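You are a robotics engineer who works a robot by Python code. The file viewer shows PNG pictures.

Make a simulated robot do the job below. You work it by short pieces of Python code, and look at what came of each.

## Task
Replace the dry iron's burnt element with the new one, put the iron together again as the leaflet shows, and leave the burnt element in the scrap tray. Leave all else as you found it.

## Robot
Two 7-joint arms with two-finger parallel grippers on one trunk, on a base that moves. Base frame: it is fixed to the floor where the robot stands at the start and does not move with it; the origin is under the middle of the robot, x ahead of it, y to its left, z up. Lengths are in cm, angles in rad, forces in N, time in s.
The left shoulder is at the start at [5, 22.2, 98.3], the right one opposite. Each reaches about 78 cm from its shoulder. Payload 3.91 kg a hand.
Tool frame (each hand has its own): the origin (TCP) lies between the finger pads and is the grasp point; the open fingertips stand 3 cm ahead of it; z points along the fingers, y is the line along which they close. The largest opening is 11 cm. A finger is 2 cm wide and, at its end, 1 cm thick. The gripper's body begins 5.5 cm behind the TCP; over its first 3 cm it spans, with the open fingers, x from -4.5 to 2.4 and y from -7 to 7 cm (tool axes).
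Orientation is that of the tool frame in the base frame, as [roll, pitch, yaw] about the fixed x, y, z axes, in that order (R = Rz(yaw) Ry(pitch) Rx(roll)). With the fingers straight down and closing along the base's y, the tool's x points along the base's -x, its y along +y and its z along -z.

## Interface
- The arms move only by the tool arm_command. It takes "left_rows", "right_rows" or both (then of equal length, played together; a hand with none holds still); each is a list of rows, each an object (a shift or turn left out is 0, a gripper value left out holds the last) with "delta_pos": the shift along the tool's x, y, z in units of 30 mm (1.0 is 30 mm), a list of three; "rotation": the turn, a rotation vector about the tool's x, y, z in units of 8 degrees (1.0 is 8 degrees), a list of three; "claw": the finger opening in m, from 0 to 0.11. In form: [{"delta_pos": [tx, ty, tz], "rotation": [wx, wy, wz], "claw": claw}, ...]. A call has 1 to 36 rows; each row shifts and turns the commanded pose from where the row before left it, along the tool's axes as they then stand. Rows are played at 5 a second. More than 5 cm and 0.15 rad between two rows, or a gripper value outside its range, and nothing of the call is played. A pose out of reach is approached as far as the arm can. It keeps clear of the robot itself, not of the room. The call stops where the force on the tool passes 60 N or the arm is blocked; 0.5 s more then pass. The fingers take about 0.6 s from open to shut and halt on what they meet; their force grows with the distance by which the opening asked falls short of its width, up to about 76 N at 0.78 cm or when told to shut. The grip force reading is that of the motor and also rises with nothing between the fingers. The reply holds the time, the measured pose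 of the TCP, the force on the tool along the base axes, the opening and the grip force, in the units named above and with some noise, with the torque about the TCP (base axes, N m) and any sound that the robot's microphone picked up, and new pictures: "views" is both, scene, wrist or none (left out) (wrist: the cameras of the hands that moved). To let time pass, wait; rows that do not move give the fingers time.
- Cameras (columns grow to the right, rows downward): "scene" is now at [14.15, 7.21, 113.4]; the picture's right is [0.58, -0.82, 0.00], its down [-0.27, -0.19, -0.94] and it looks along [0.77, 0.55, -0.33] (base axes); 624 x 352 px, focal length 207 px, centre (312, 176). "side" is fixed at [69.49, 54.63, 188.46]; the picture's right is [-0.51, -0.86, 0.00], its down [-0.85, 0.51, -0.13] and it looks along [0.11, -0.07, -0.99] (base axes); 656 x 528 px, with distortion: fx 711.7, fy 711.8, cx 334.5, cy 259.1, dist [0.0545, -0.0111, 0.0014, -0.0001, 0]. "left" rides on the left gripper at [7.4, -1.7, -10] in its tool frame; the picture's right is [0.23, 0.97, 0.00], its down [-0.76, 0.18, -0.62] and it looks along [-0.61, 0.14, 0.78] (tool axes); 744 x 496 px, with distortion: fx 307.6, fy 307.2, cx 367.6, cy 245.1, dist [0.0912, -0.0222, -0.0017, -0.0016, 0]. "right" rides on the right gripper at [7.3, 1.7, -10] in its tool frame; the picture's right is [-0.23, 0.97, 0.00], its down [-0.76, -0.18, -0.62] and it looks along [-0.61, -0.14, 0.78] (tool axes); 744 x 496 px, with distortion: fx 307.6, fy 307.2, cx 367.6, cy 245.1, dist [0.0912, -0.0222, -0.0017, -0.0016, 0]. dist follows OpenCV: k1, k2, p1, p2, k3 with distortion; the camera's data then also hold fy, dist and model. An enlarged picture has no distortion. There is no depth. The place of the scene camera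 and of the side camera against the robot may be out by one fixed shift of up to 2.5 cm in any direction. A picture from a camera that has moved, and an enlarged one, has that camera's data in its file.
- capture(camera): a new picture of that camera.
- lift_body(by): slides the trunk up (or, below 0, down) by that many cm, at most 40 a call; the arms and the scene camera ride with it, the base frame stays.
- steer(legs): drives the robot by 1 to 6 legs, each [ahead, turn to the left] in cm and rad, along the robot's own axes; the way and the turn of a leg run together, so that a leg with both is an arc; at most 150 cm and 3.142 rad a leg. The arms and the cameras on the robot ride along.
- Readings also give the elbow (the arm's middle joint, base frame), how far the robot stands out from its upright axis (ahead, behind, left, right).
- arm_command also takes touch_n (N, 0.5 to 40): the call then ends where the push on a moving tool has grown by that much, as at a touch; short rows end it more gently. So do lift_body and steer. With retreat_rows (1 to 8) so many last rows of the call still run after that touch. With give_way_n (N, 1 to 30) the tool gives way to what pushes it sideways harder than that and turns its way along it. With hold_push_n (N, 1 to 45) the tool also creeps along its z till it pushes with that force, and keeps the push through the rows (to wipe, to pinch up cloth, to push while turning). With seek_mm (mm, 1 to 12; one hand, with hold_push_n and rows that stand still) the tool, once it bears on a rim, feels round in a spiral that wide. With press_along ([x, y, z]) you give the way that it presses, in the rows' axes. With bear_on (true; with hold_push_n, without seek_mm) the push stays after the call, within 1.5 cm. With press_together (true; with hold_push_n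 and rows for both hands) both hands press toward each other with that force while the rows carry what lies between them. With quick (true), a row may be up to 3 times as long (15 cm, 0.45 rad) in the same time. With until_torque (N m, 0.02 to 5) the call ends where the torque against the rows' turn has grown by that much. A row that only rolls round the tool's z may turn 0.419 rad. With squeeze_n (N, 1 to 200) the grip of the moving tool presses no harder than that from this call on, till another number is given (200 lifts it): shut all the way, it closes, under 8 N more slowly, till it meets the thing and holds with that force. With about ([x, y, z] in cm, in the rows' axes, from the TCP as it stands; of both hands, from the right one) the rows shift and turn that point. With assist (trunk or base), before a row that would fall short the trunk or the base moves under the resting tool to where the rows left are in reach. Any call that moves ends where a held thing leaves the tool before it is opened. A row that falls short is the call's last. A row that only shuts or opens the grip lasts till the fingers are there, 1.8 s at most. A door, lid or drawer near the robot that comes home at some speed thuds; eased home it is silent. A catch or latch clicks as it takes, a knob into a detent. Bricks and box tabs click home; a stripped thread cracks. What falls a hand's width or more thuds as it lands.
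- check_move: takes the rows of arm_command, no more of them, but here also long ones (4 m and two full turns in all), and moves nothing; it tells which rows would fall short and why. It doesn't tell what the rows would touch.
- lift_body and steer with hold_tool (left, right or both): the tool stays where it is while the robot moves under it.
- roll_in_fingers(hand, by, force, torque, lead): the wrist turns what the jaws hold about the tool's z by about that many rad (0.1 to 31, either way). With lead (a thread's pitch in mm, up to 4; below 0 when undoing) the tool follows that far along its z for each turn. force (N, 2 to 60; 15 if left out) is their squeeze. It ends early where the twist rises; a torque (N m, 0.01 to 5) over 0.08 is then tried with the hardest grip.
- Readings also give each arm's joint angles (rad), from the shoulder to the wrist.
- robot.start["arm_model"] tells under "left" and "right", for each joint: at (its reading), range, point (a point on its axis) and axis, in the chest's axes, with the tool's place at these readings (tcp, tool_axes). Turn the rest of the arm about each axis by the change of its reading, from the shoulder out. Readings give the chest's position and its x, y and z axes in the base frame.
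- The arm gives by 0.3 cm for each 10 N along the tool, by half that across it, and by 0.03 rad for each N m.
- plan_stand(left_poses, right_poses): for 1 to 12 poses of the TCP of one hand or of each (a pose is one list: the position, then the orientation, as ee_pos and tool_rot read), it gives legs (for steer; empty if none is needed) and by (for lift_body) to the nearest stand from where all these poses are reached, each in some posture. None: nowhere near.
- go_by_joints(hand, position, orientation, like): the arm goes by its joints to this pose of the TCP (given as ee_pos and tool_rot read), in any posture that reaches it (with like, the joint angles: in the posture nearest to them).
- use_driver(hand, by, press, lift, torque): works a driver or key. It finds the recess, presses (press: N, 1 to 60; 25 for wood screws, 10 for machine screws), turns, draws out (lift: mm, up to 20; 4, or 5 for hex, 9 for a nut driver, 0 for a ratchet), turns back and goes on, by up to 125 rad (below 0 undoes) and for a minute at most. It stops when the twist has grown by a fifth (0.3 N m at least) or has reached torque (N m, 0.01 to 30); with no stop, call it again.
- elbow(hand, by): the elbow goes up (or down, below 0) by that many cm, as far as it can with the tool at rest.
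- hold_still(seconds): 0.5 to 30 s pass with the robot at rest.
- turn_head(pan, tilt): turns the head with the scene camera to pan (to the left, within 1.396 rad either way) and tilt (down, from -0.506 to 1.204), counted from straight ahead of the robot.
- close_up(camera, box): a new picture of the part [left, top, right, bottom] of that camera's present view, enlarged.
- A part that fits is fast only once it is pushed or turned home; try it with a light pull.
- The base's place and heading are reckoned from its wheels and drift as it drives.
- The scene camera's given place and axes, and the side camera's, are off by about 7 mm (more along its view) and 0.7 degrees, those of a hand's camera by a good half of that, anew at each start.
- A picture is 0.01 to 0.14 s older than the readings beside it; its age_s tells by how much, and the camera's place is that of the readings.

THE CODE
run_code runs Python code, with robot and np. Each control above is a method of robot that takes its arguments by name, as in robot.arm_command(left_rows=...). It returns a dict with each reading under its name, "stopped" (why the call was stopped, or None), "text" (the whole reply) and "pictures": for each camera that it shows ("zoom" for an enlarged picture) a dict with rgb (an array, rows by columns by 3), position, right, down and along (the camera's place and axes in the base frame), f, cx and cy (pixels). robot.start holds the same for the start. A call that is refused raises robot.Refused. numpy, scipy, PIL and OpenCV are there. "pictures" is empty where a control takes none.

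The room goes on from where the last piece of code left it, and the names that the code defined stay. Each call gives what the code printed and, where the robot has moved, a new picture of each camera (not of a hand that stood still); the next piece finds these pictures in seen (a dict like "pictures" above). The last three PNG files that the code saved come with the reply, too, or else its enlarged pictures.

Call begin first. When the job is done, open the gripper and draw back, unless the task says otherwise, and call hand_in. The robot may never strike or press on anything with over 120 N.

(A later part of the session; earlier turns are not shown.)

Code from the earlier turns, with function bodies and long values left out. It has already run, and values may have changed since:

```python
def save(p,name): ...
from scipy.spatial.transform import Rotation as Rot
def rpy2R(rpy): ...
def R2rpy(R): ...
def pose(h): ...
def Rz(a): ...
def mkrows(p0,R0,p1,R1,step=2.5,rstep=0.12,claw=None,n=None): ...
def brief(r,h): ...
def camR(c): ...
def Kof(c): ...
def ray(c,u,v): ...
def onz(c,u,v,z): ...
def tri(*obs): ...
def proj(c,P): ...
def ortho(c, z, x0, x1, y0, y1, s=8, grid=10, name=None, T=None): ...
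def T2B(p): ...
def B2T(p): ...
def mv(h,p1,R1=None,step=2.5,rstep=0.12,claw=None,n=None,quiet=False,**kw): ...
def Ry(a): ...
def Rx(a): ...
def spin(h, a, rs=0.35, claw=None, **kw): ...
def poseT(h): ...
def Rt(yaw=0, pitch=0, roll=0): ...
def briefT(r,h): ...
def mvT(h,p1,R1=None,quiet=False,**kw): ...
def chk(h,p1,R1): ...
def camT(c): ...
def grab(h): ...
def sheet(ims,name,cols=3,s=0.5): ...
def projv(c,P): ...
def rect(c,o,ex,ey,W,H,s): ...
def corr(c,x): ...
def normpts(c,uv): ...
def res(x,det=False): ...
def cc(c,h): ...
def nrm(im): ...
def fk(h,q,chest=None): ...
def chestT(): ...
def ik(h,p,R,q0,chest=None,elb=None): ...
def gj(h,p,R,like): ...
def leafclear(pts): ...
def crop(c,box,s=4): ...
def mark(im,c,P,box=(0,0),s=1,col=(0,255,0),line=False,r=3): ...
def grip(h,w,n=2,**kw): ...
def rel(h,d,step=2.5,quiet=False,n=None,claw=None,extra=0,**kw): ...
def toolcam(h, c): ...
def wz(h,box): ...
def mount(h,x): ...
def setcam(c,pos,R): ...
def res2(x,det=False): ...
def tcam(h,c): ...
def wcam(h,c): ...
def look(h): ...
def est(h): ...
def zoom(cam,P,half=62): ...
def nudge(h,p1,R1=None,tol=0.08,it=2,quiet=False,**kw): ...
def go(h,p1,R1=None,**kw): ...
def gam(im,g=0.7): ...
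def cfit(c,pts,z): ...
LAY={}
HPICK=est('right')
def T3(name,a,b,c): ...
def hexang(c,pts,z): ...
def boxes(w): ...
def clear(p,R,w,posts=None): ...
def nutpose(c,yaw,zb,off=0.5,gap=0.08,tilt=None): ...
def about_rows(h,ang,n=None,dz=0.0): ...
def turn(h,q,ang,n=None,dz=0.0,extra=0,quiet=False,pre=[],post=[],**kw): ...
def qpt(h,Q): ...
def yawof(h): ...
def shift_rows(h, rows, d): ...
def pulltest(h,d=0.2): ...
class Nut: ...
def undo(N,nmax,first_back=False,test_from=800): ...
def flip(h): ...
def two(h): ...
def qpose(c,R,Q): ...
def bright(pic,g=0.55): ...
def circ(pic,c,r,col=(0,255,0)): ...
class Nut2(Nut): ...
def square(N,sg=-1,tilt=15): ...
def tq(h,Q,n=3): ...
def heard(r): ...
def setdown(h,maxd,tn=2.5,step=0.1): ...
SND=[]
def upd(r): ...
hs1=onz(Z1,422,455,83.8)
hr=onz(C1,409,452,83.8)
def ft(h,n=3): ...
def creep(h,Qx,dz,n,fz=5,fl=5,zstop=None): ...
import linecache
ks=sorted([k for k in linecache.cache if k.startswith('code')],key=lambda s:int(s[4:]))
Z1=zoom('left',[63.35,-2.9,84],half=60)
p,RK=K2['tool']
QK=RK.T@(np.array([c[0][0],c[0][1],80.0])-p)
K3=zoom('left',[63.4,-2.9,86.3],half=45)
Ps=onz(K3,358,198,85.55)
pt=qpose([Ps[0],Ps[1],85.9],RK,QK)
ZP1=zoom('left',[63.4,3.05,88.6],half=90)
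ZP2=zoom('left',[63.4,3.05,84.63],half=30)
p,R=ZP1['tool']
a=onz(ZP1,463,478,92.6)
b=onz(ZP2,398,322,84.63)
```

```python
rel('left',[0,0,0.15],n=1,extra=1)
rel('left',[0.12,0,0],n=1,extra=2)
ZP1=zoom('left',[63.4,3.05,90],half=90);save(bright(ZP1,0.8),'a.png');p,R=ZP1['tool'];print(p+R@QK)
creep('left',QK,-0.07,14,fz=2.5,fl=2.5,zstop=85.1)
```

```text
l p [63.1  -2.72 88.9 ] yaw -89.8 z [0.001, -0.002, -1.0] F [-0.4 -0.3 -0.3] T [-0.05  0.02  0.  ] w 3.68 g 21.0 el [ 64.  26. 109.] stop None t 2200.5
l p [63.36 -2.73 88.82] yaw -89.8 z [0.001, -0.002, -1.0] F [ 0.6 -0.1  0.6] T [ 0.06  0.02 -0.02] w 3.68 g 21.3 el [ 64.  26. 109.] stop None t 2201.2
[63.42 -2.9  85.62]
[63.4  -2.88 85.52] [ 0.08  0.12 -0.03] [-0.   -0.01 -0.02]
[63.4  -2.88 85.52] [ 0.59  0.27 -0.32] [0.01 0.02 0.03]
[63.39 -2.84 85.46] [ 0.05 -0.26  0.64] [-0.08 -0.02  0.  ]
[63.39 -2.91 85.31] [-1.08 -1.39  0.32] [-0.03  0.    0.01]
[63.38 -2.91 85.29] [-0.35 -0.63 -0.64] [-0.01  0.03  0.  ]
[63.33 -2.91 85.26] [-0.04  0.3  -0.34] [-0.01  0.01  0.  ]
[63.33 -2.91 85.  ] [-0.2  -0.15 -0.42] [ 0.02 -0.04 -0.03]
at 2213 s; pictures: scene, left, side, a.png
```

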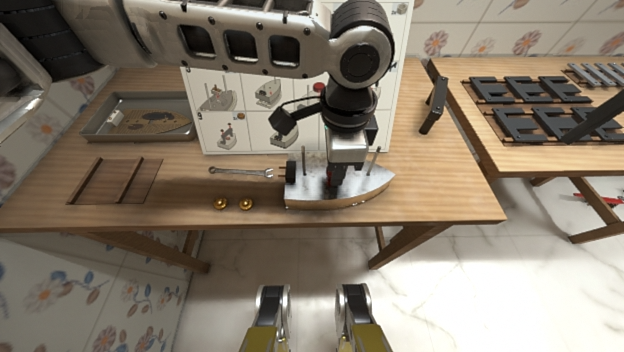

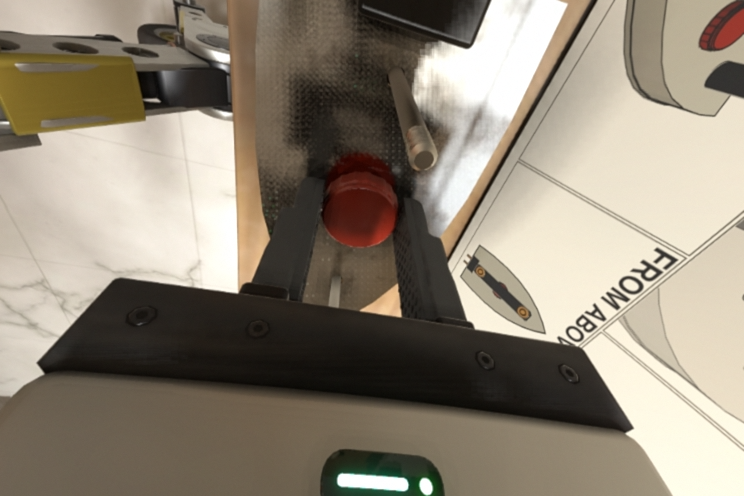

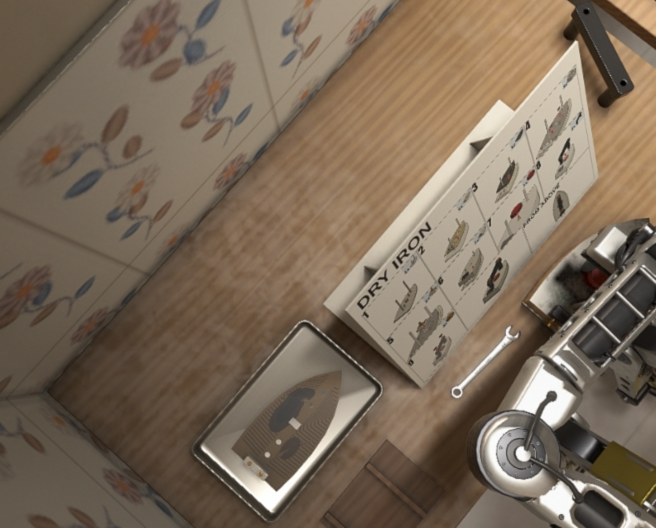

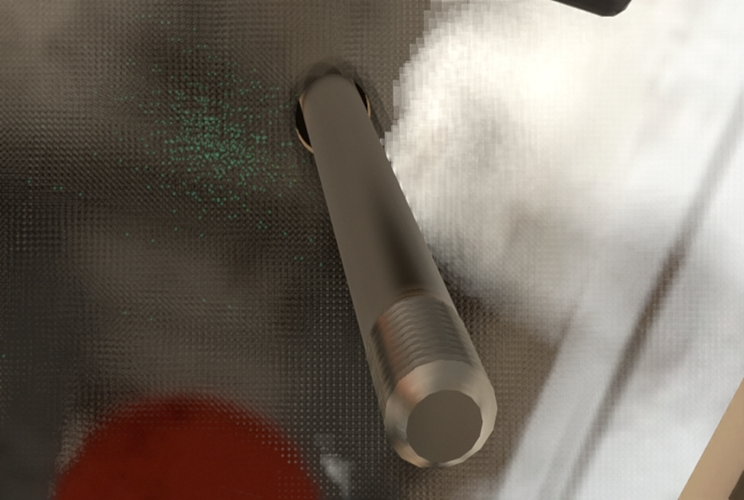

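```python
grip('left',0.051,3)
K3=zoom('left',[63.35,-2.9,85.5],half=80);save(bright(K3,0.8),'a.png')
rel('left',[0,0,2.0],step=0.7,extra=1)
grip('left',0.0,2,squeeze_n=15)
K4=zoom('left',[63.35,-2.9,85.5],half=80);save(bright(K4,0.8),'b.png')
print(SND,est('left')[0])
```

```text
l p [63.25 -2.77 88.33] yaw -89.5 z [0.001, -0.002, -1.0] F [0.8 0.3 0.7] T [-0.03  0.02  0.02] w 5.11 g 0.0 el [ 64.  26. 109.] stop None t 2214.1
l p [63.35 -2.63 90.44] yaw -89.5 z [0.001, -0.002, -1.0] F [-0.3 -0.1  0.2] T [-0.    0.02 -0.05] w 5.11 g 0.1 el [ 64.  26. 110.] stop None t 2215.2
l p [63.38 -2.61 90.39] yaw -89.5 z [0.001, -0.002, -1.0] F [0.7 0.7 0. ] T [0.03 0.01 0.01] w 0.01 g 0.0 el [ 64.  26. 110.] stop None t 2218.8
[(1936.7, 'heard: snap, pop'), (2047.3, 'heard: pop'), (2114.8, 'heard: snap')] [63.42 -2.69 90.39]
at 2219 s; pictures: scene, left, side, a.png, b.png
```

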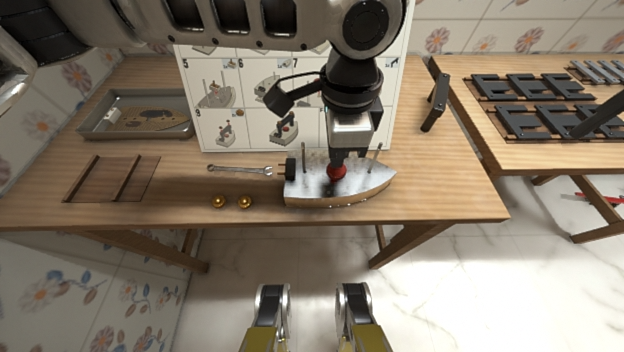

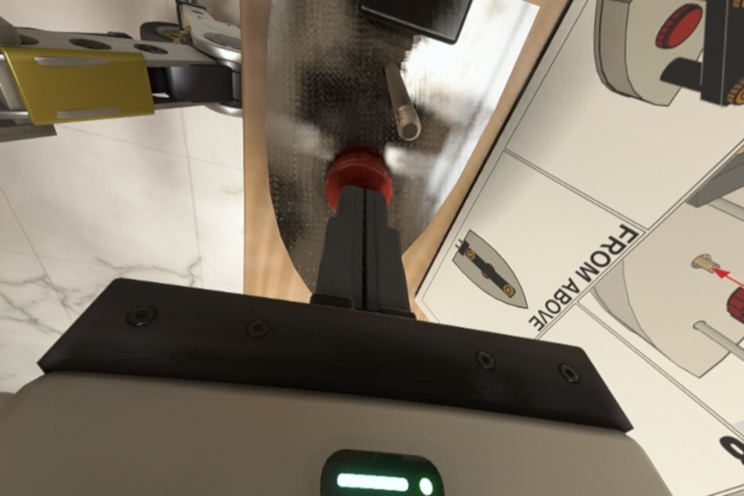

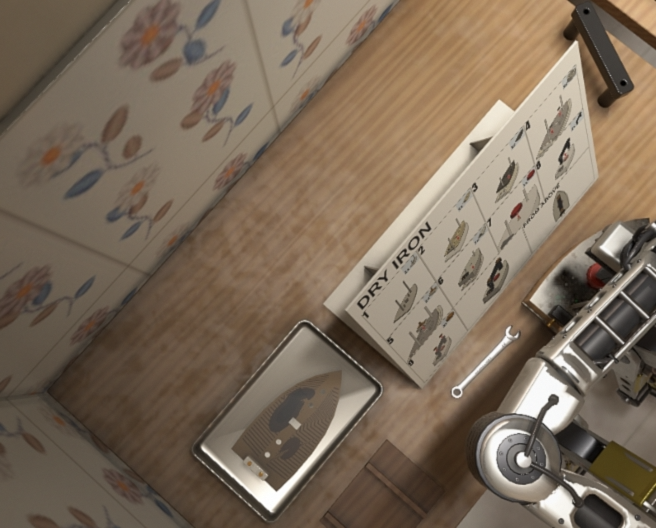

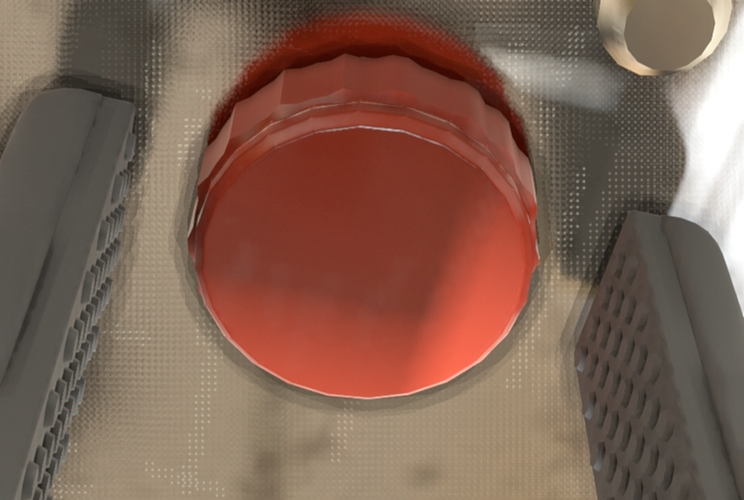

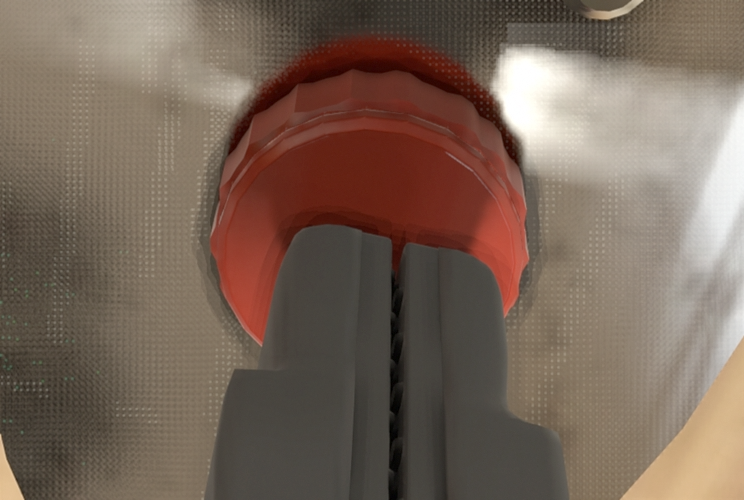

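```python
go('left',[63.34,-2.9,89.3],Rt(-90),step=0.3,touch_n=3)
creep('left',np.array([0,0,3.]),-0.05,20,fz=8,fl=3)
print(SND)
```

```text
l p [63.26 -2.96 89.27] yaw -90.0 z [-0.001, 0.01, -1.0] F [ 0.3 -0.  -0.9] T [-0.01  0.04  0.  ] w 0.01 g 0.1 el [ 64.  26. 109.] stop None t 2221.2
   est [63.32 -2.92 89.25]
[63.26 -2.9  86.25] [0.01 0.15 0.21] [0.02 0.03 0.  ]
[63.38 -2.99 86.08] [-0.37  0.29  0.12] [ 0.01 -0.03 -0.02]
[63.39 -2.94 86.09] [ 0.05 -0.07 -0.08] [-0.02  0.02 -0.02]
[63.39 -2.93 86.08] [-0.35 -0.07  0.09] [-0.    0.05  0.  ]
[63.29 -2.82 86.03] [-0.03  0.1  -0.04] [ 0.01  0.01 -0.01]
[63.29 -2.82 86.04] [ 0.17 -0.24  0.19] [-0.03  0.   -0.02]
[63.33 -2.95 86.  ] [ 0.03 -0.07  0.32] [-0.02  0.02 -0.01]
   SOUND 2234.5 heard: snap
[63.33 -2.95 86.01] [-0.27  0.25  2.94] [-0.02 -0.02 -0.02]
[(1936.7, 'heard: snap, pop'), (2047.3, 'heard: pop'), (2114.8, 'heard: snap'), (2234.5, 'heard: snap')]
at 2235 s; pictures: scene, left, side
```

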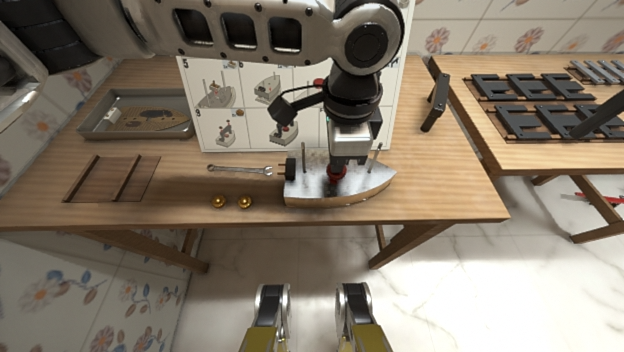

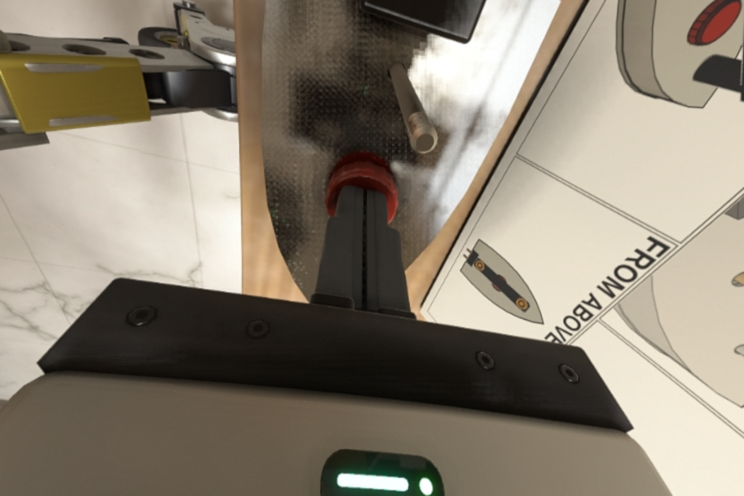

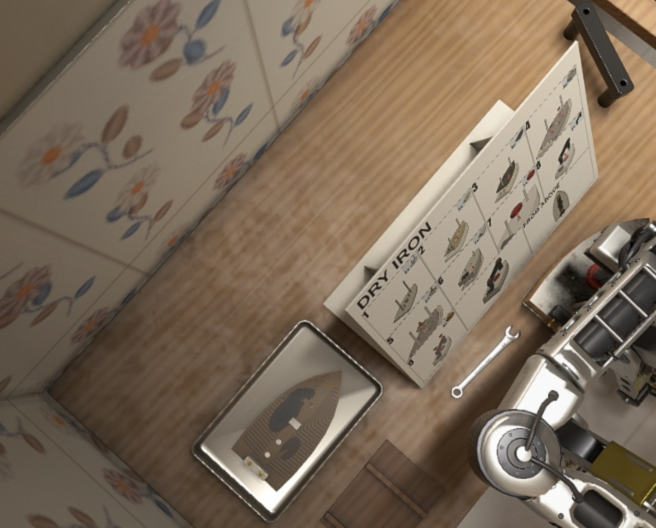

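```python
rel('left',[0,0,0.6],n=3,extra=1)
rel('left',[0,0,11],step=1.5)
K4=zoom('left',[63.35,-2.9,85.5],half=80);save(bright(K4,0.8),'b.png')
mvT('left',[55,33,102],Rt(-60),step=2.5,claw=0.05)
print(SND);print('HPICK',HPICK,'\nLAY',LAY['handle'])
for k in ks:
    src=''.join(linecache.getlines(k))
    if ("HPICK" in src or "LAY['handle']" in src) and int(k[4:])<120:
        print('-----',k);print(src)
```

```text
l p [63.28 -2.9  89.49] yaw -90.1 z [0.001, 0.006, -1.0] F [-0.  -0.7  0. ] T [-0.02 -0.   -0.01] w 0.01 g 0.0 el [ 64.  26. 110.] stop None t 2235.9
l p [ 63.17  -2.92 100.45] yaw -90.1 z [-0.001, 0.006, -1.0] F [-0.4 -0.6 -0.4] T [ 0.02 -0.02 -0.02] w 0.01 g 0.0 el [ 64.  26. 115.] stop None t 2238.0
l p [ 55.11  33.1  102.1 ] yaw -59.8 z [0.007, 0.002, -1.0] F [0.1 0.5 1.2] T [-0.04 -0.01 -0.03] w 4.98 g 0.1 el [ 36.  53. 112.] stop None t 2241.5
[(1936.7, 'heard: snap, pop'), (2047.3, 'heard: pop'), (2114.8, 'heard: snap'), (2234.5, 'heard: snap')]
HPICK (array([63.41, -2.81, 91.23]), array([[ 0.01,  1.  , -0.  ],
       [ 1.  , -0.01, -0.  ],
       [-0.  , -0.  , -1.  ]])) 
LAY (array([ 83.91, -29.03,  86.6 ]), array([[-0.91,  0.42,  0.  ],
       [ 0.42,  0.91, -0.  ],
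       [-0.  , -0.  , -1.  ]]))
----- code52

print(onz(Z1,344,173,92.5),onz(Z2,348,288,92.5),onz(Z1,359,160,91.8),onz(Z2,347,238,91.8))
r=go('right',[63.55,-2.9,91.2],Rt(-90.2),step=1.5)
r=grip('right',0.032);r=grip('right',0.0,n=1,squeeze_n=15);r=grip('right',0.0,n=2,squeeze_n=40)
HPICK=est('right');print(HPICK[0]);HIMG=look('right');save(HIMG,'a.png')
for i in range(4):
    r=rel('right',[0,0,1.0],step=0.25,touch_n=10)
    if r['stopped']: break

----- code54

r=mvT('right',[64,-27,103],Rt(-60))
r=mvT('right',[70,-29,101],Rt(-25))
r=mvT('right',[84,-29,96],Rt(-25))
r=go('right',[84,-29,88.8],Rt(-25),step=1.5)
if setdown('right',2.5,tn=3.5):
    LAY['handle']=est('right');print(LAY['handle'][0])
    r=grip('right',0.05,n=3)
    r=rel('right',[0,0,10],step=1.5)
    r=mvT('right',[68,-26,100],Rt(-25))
at 2241 s; pictures: scene, left, side, b.png
```

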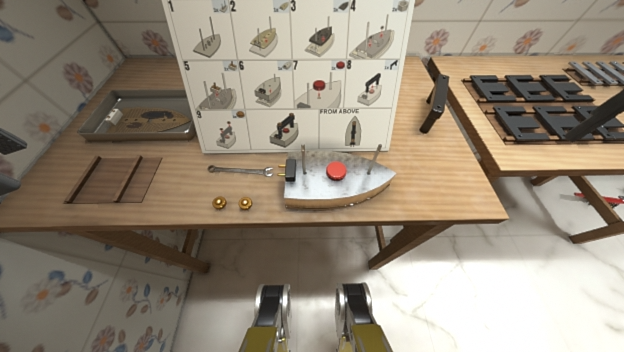

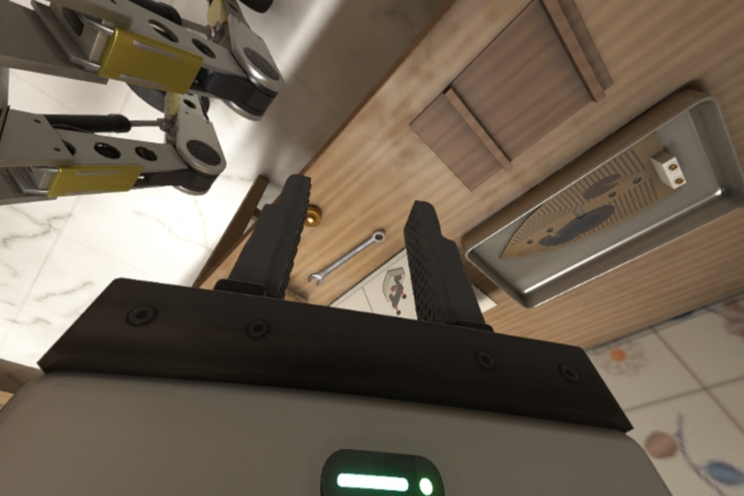

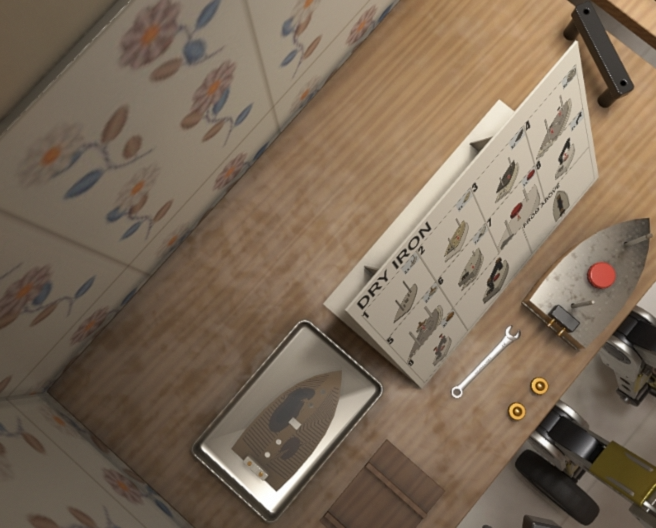

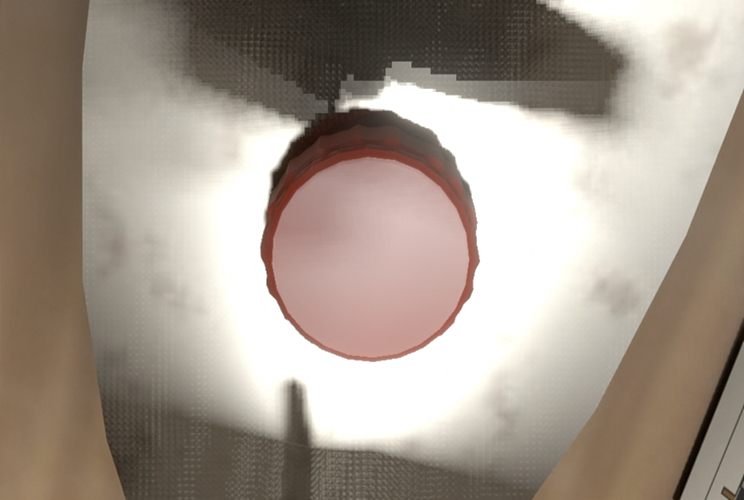

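```python
mvT('right',[68,-27,102],Rt(-25),step=2.5,claw=0.05)
mvT('right',[83.93,-29.05,98],Rt(-25),step=2)
go('right',[83.93,-29.05,95],Rt(-25),step=1.5)
HA=look('right');save(HA,'a.png')
H1=zoom('right',[78.5,-26.5,87.17],half=50);H2=zoom('right',[89.4,-31.6,87.17],half=50)
save(bright(H1,0.6),'b.png');save(bright(H2,0.6),'c.png')
```

```text
r p [ 68.03 -27.09 101.8 ] yaw -24.8 z [-0.003, 0.002, -1.0] F [-0.  -0.1 -0.1] T [-0.01  0.   -0.02] w 5.04 g 0.0 el [ 49. -47. 112.] stop None t 2243.1
r p [ 83.76 -29.12  97.97] yaw -24.8 z [-0.002, 0.007, -1.0] F [ 0.3 -0.2  0.3] T [-0.    0.02 -0.02] w 5.04 g 0.1 el [ 57. -39. 111.] stop None t 2245.2
r p [ 83.88 -29.    94.85] yaw -24.8 z [-0.0, 0.006, -1.0] F [-0.2  0.1 -0.1] T [ 0.01  0.01 -0.03] w 5.04 g 0.2 el [ 58. -39. 110.] stop None t 2246.9
   est [ 83.93 -29.01  94.88]
at 2247 s; pictures: scene, right, side, a.png, b.png, c.png
```

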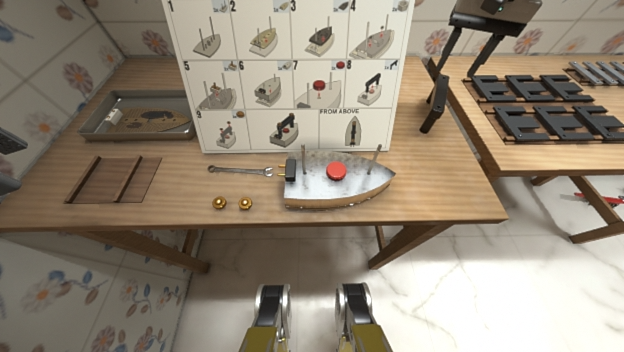

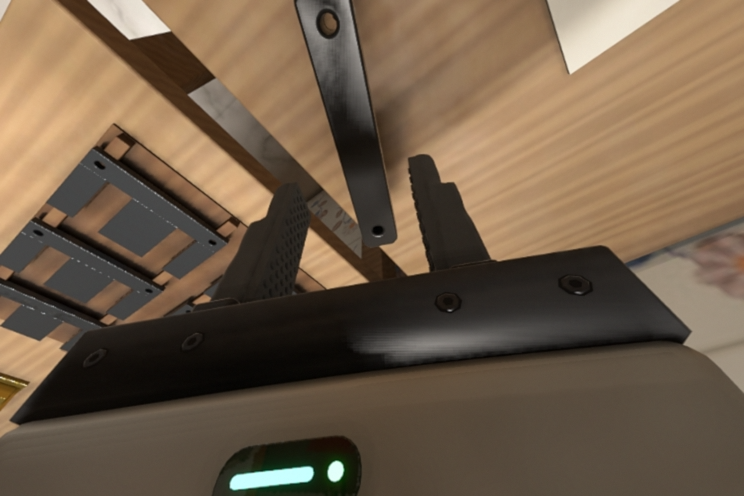

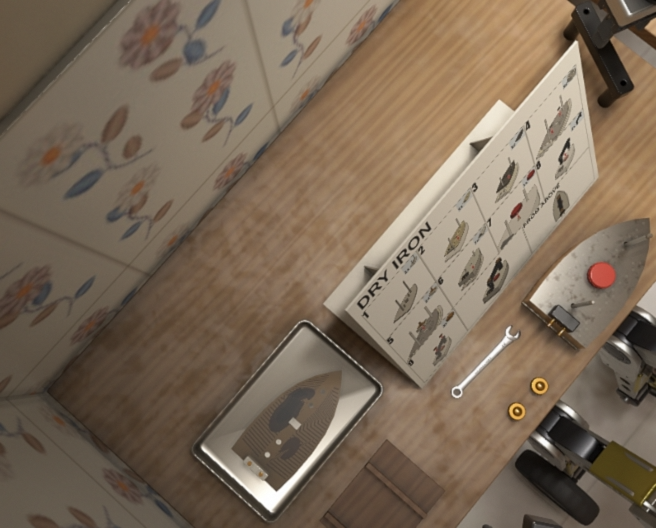

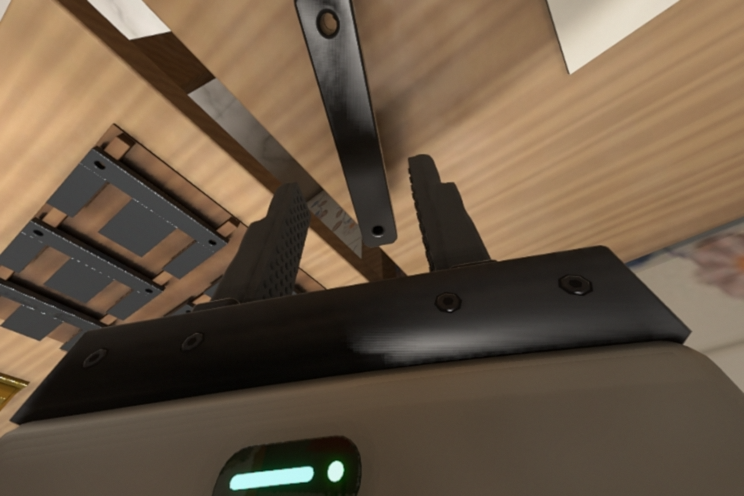

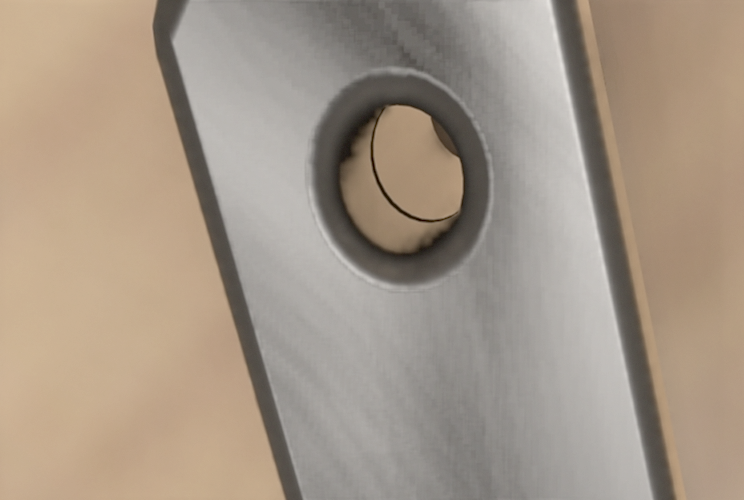

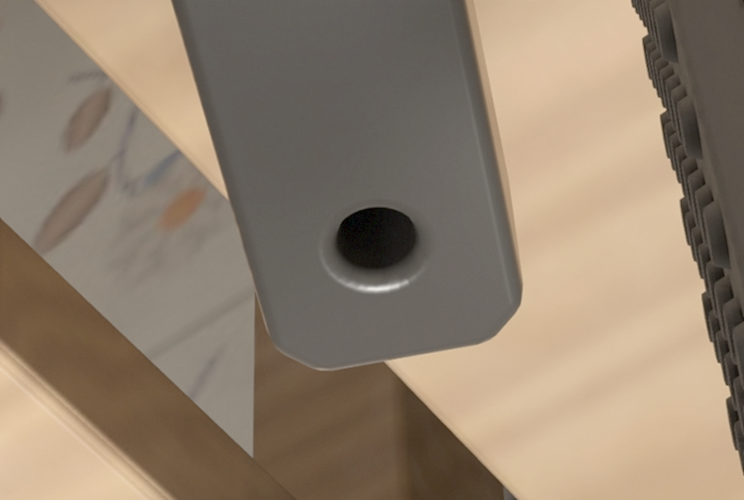

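```python
ha=onz(H1,400,178,87.17);hb=onz(H2,375,248,87.17);d=hb-ha;hy=np.degrees(np.arctan2(d[1],d[0]));print(ha,hb,np.linalg.norm(d),hy)
hc=(ha+hb)/2
go('right',[hc[0],hc[1],86.6],Rt(hy),step=1,touch_n=4)
grip('right',0.032);grip('right',0.0,n=1,squeeze_n=15);grip('right',0.0,n=2,squeeze_n=50)
H3=zoom('right',ha,half=70);save(bright(H3,0.6),'a.png');HP2=H3['tool'];print(HP2[0],HP2[1][:,2],yawof('right'))
```

```text
[ 78.62 -26.4   87.17] [ 89.4  -31.57  87.17] 11.957791856369512 -25.62401578806818
r p [ 84.   -29.04  86.74] yaw -25.5 z [-0.003, -0.005, -1.0] F [0.4 0.7 0.2] T [-0.03  0.01 -0.02] w 5.04 g 0.0 el [ 57. -39. 107.] stop None t 2251.6
   est [ 84.03 -29.    86.67]
r p [ 83.98 -29.08  86.74] yaw -25.5 z [-0.002, -0.005, -1.0] F [0.8 0.1 0.9] T [-0.05  0.03 -0.01] w 3.22 g 0.1 el [ 57. -39. 107.] stop None t 2252.4
r p [ 83.98 -29.08  86.74] yaw -25.5 z [-0.002, -0.005, -1.0] F [ 0.4 -0.1 -0.1] T [ 0.04  0.02 -0.02] w 2.58 g 19.1 el [ 57. -39. 107.] stop None t 2253.4
r p [ 83.98 -29.09  86.74] yaw -25.5 z [-0.002, -0.005, -1.0] F [0.2 0.3 0.2] T [ 0.02 -0.02 -0.01] w 2.54 g 44.1 el [ 57. -39. 107.] stop None t 2253.9
[ 84.02 -29.05  86.67] [-0.   -0.01 -1.  ] -25.466929475163756
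at 2254 s; pictures: scene, right, side, a.png
```

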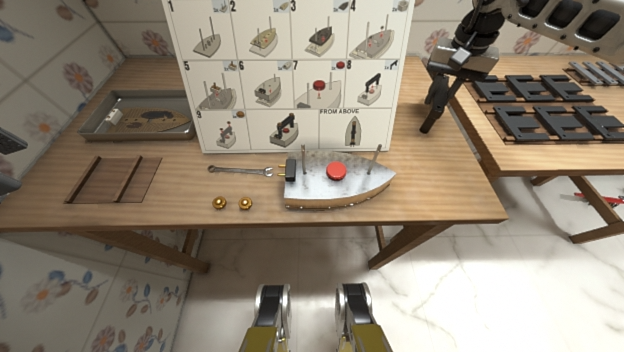

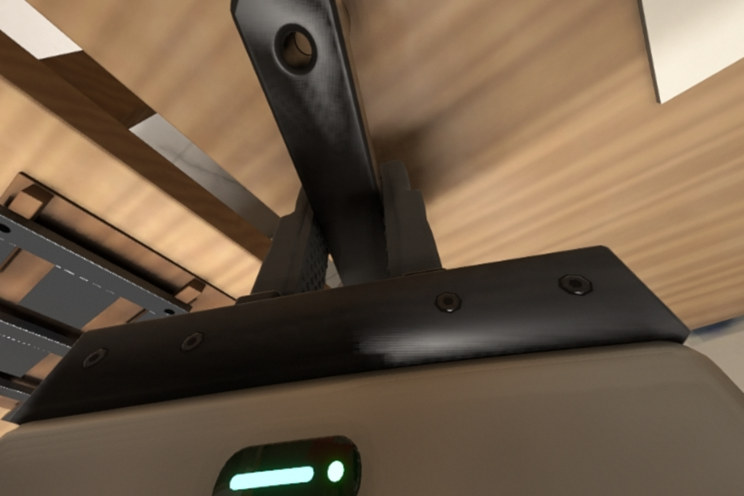

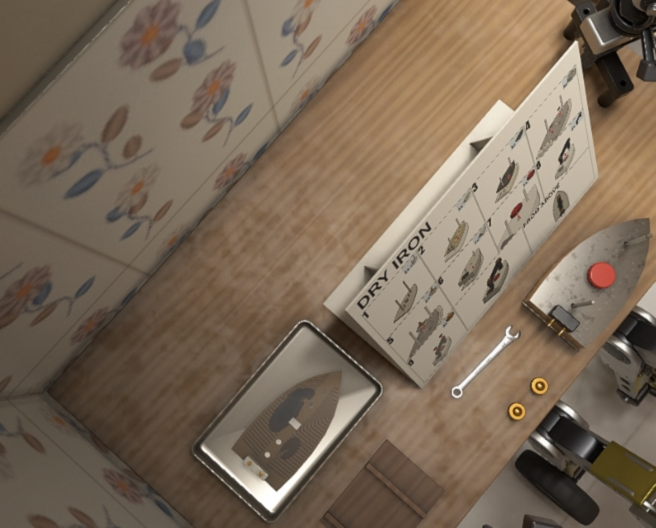

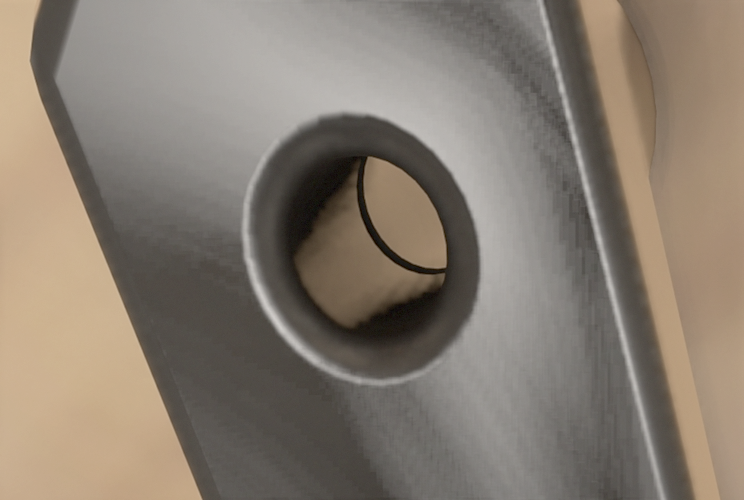

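```python
p,R=HP2;ha2=onz(H3,361,249,87.17);QH=R.T@(np.array([ha2[0],ha2[1],80.0])-p);print(ha2,QH)
RH0=R.copy()
rel('right',[0,0,2],step=0.7,extra=1)
rel('right',[0,0,8],step=1.5)
mvT('right',[70,-29,101],RH0,step=2)
mvT('right',[64,-27,103],Rt(-60),step=2)
RH=Rot.from_euler('z',np.radians(-91.05-(-25.5))).as_matrix()@RH0
pt=qpose([63.45,3.0,94.6],RH,QH);print(pt)
mvT('right',[pt[0],pt[1],103],RH,step=2)
go('right',pt,RH,step=0.7,touch_n=4)
Zs=zoom('scene',[63.3,-2.9,93.5],half=80);save(bright(Zs,0.7),'a.png')
Z1=zoom('right',[63.45,3.0,93],half=45);save(bright(Z1,0.6),'b.png')
```

```text
[ 78.6  -26.45  87.17] [6.01 0.05 6.67]
r p [ 84.08 -28.91  88.71] yaw -25.5 z [-0.002, -0.005, -1.0] F [-0.6 -1.1 -2.8] T [-0.03  0.01  0.  ] w 2.55 g 44.2 el [ 57. -39. 107.] stop None t 2254.9
r p [ 84.03 -29.1   96.63] yaw -25.5 z [-0.002, -0.005, -1.0] F [-0.2 -0.3 -1.6] T [ 0.02 -0.02 -0.02] w 2.55 g 44.0 el [ 58. -39. 111.] stop None t 2256.5
r p [ 69.9  -28.91 100.95] yaw -25.5 z [-0.002, -0.005, -1.0] F [-0.6 -0.4 -1.2] T [-0.06  0.01 -0.03] w 2.55 g 44.3 el [ 49. -47. 111.] stop None t 2258.6
r p [ 63.86 -27.04 103.2 ] yaw -59.9 z [-0.0, 0.002, -1.0] F [ 0.4 -0.  -1.6] T [-0.01  0.   -0.01] w 2.55 g 44.2 el [ 46. -48. 112.] stop None t 2260.2
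[ 63.33  -3.01 101.27]
r p [ 63.52  -3.1  102.88] yaw -91.3 z [-0.007, 0.002, -1.0] F [ 0.7  0.3 -1.3] T [ 0.    0.   -0.05] w 2.55 g 43.9 el [ 61. -31. 116.] stop None t 2263.1
r p [ 63.59  -2.91 101.31] yaw -91.1 z [-0.009, 0.003, -1.0] F [ 0.2  0.3 -2.1] T [-0.01 -0.03  0.  ] w 2.55 g 44.2 el [ 62. -32. 115.] stop None t 2265.4
   est [ 63.5   -2.89 101.26]
at 2265 s; pictures: scene, right, side, a.png, b.png
```

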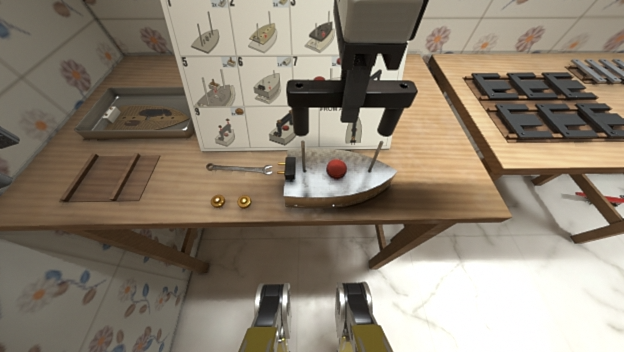

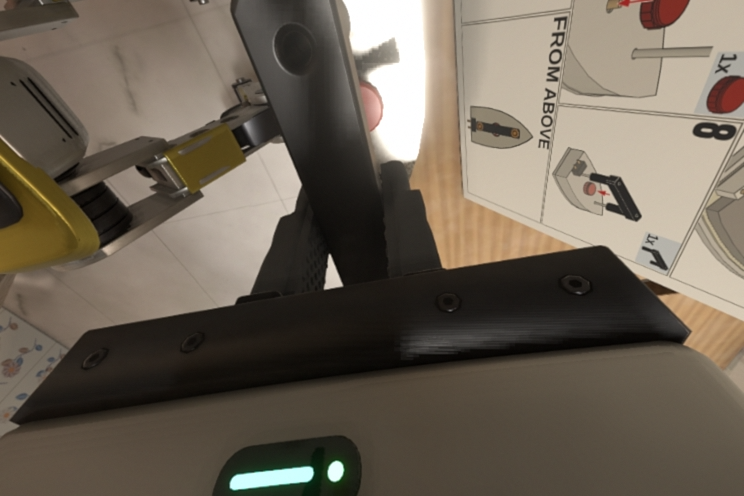

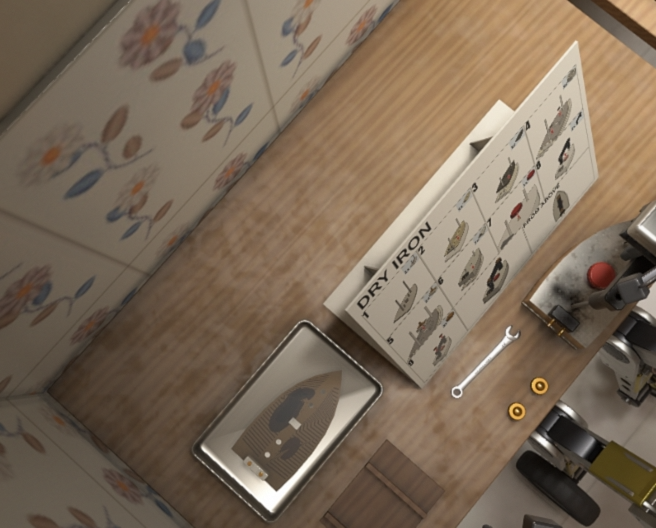

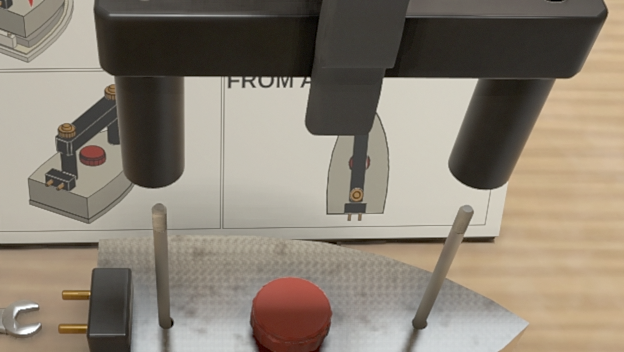

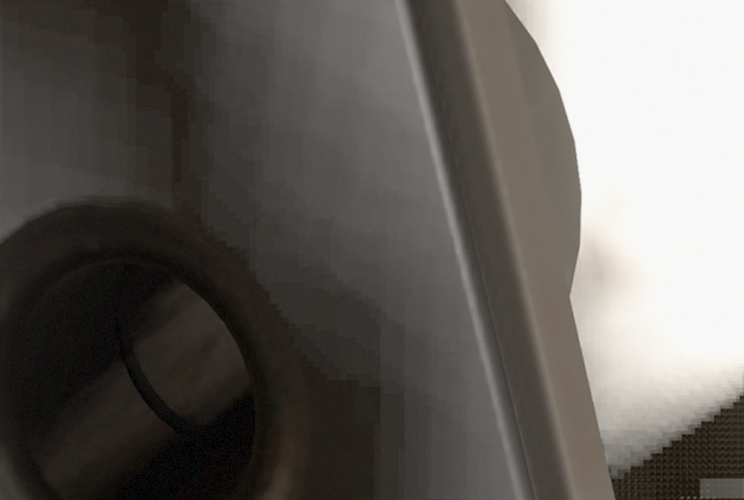

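```python
pt=qpose([63.42,3.07,93.3],RH,QH)
go('right',pt,RH,step=0.4,touch_n=3)
print(chk('left',[59.2,13,93],Rt(-90,50)))
mvT('left',[58,24,100],Rt(-90,20),step=2.5,claw=0.1)
mvT('left',[59.2,13,93],Rt(-90,50),step=1.5,touch_n=6)
L1=zoom('left',[63.4,-1,92.9],half=50);save(bright(L1,0.6),'a.png')
Zs=zoom('scene',[63.3,-2.9,93],half=60);save(bright(Zs,0.7),'b.png')
```

```text
r p [ 63.35  -2.9  100.01] yaw -90.7 z [-0.01, 0.004, -1.0] F [-0.4 -0.1 -1.9] T [-0.02 -0.    0.  ] w 2.55 g 44.0 el [ 62. -32. 115.] stop None t 2267.6
   est [63.23 -3.01 99.99]
every row is in reach
l p [57.98 24.13 99.77] yaw -90.4 z [-0.002, -0.348, -0.938] F [-0.3 -0.9 -0.4] T [0.03 0.01 0.  ] w 10.05 g 0.0 el [ 40.  53. 111.] stop None t 2269.3
l p [59.26 12.87 93.08] yaw -90.0 z [-0.001, -0.767, -0.642] F [-0.3  0.4  0.3] T [-0.04  0.04  0.  ] w 10.05 g 0.0 el [ 44.  52. 108.] stop None t 2274.9
at 2275 s; pictures: scene, right, left, side, a.png, b.png
```

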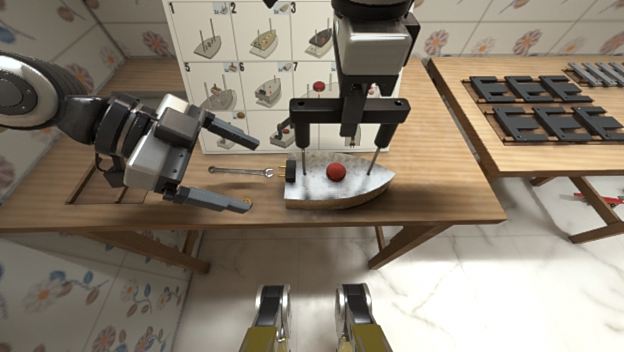

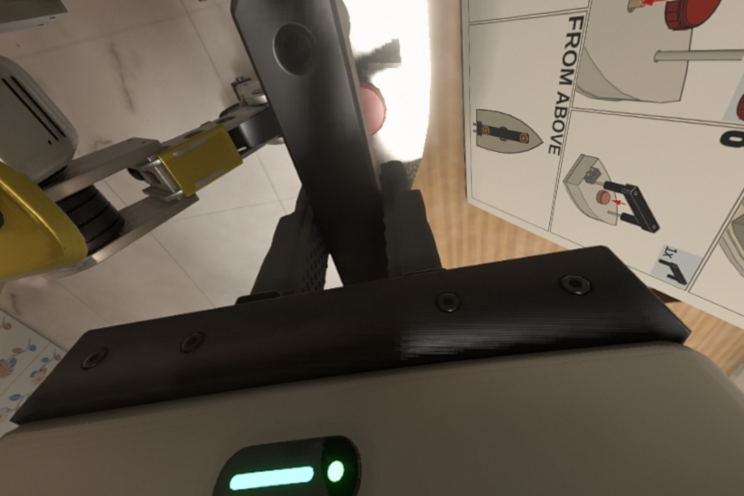

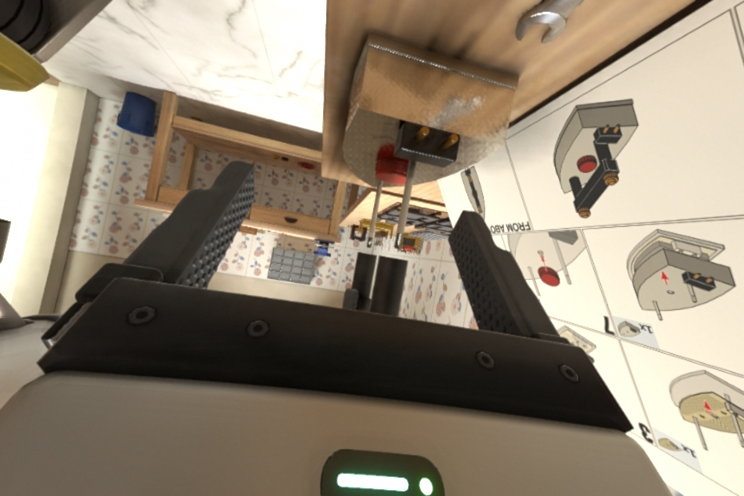

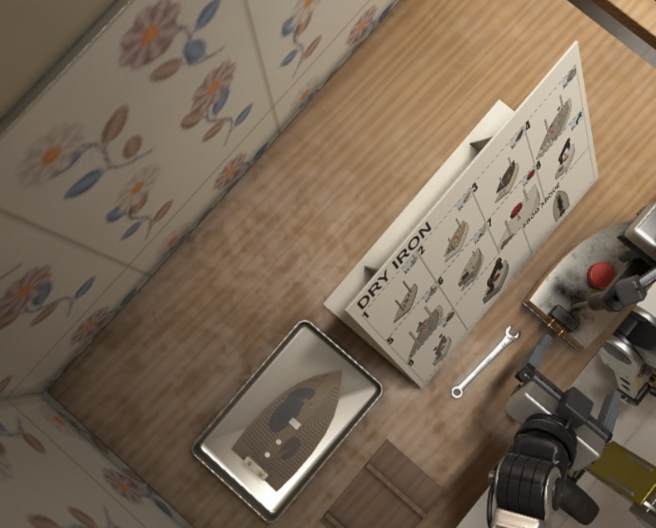

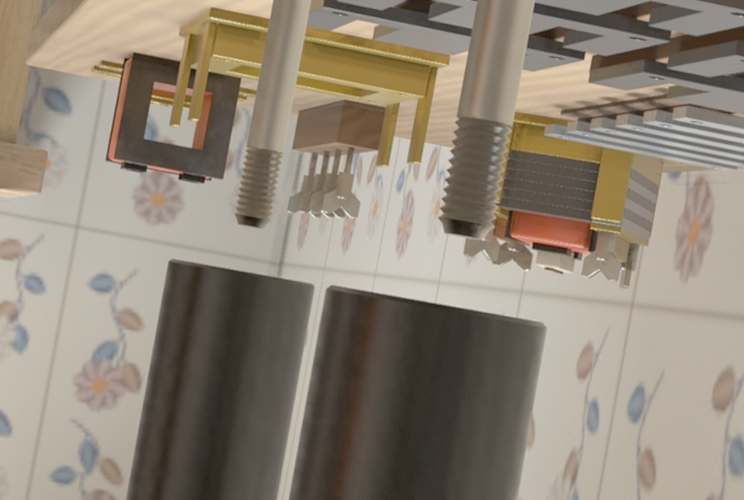

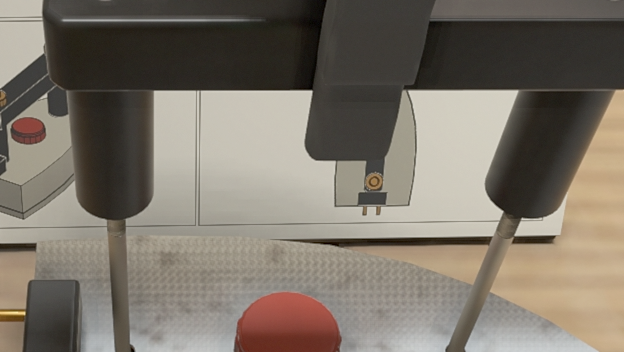

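```python
QHF=QH+np.array([-11.95,0,0])
rows=shift_rows('right',about_rows('right',-0.65,1),np.array([0.0,0.04,-0.25]))+[{}]*2
r=upd(robot.arm_command(right_rows=rows,about=list(map(float,QHF))));briefT(r,'right')
L1=zoom('left',[63.4,-1,92.9],half=50);save(bright(L1,0.6),'a.png')
Zs=zoom('scene',[63.3,-2.9,93],half=60);save(bright(Zs,0.7),'b.png')
```

```text
r p [63.18 -2.89 99.77] yaw -91.1 z [-0.009, 0.002, -1.0] F [-0.3  0.1 -1.3] T [ 0.01  0.01 -0.02] w 2.55 g 43.8 el [ 62. -32. 115.] stop None t 2275.6
at 2276 s; pictures: scene, side, a.png, b.png
```

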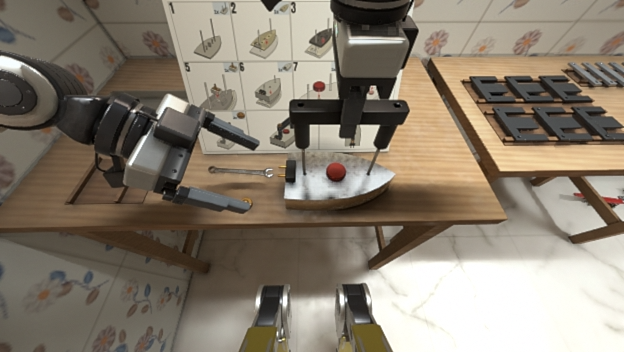

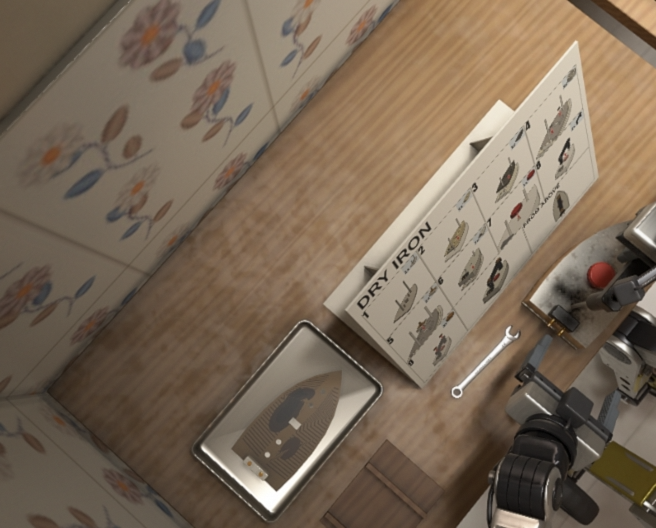

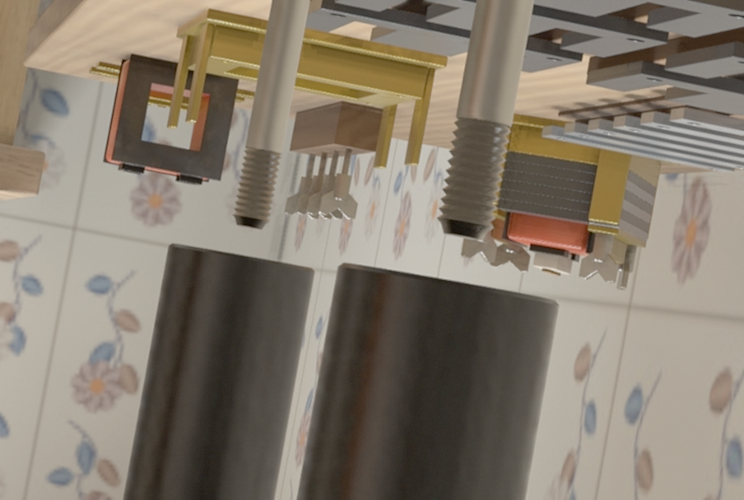

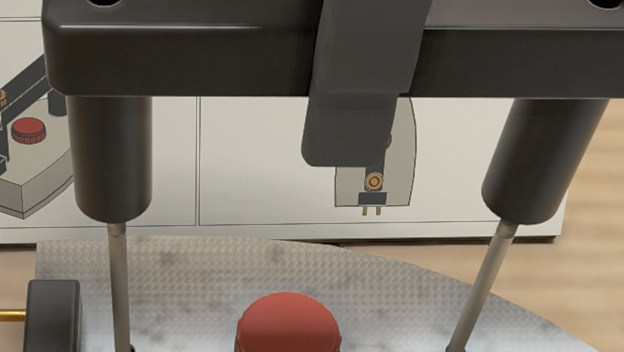

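```python
rel('right',[0.03,0,-0.1],n=1,extra=1)
t=setdown('right',1.4,3,0.08)
print(ft('right'),est('right')[0])
L1=zoom('left',[63.4,-1,92.3],half=50);save(bright(L1,0.6),'a.png')
Zs=zoom('scene',[63.3,-2.9,92],half=60);save(bright(Zs,0.7),'b.png')
```

```text
r p [63.25 -2.98 99.78] yaw -91.1 z [-0.009, 0.002, -1.0] F [-0.3  0.5 -1.6] T [-0.03 -0.01 -0.02] w 2.55 g 43.7 el [ 62. -32. 115.] stop None t 2276.2
r p [63.38 -2.97 98.1 ] yaw -91.1 z [-0.009, 0.002, -1.0] F [-0.5  0.6 -1.3] T [0.   0.01 0.01] w 2.55 g 44.1 el [ 62. -32. 114.] stop None t 2280.7
   NO touch  []
(array([ 0.1 ,  0.33, -1.48]), array([-0.02, -0.  , -0.01])) [63.37 -2.99 98.14]
at 2282 s; pictures: scene, right, side, a.png, b.png
```

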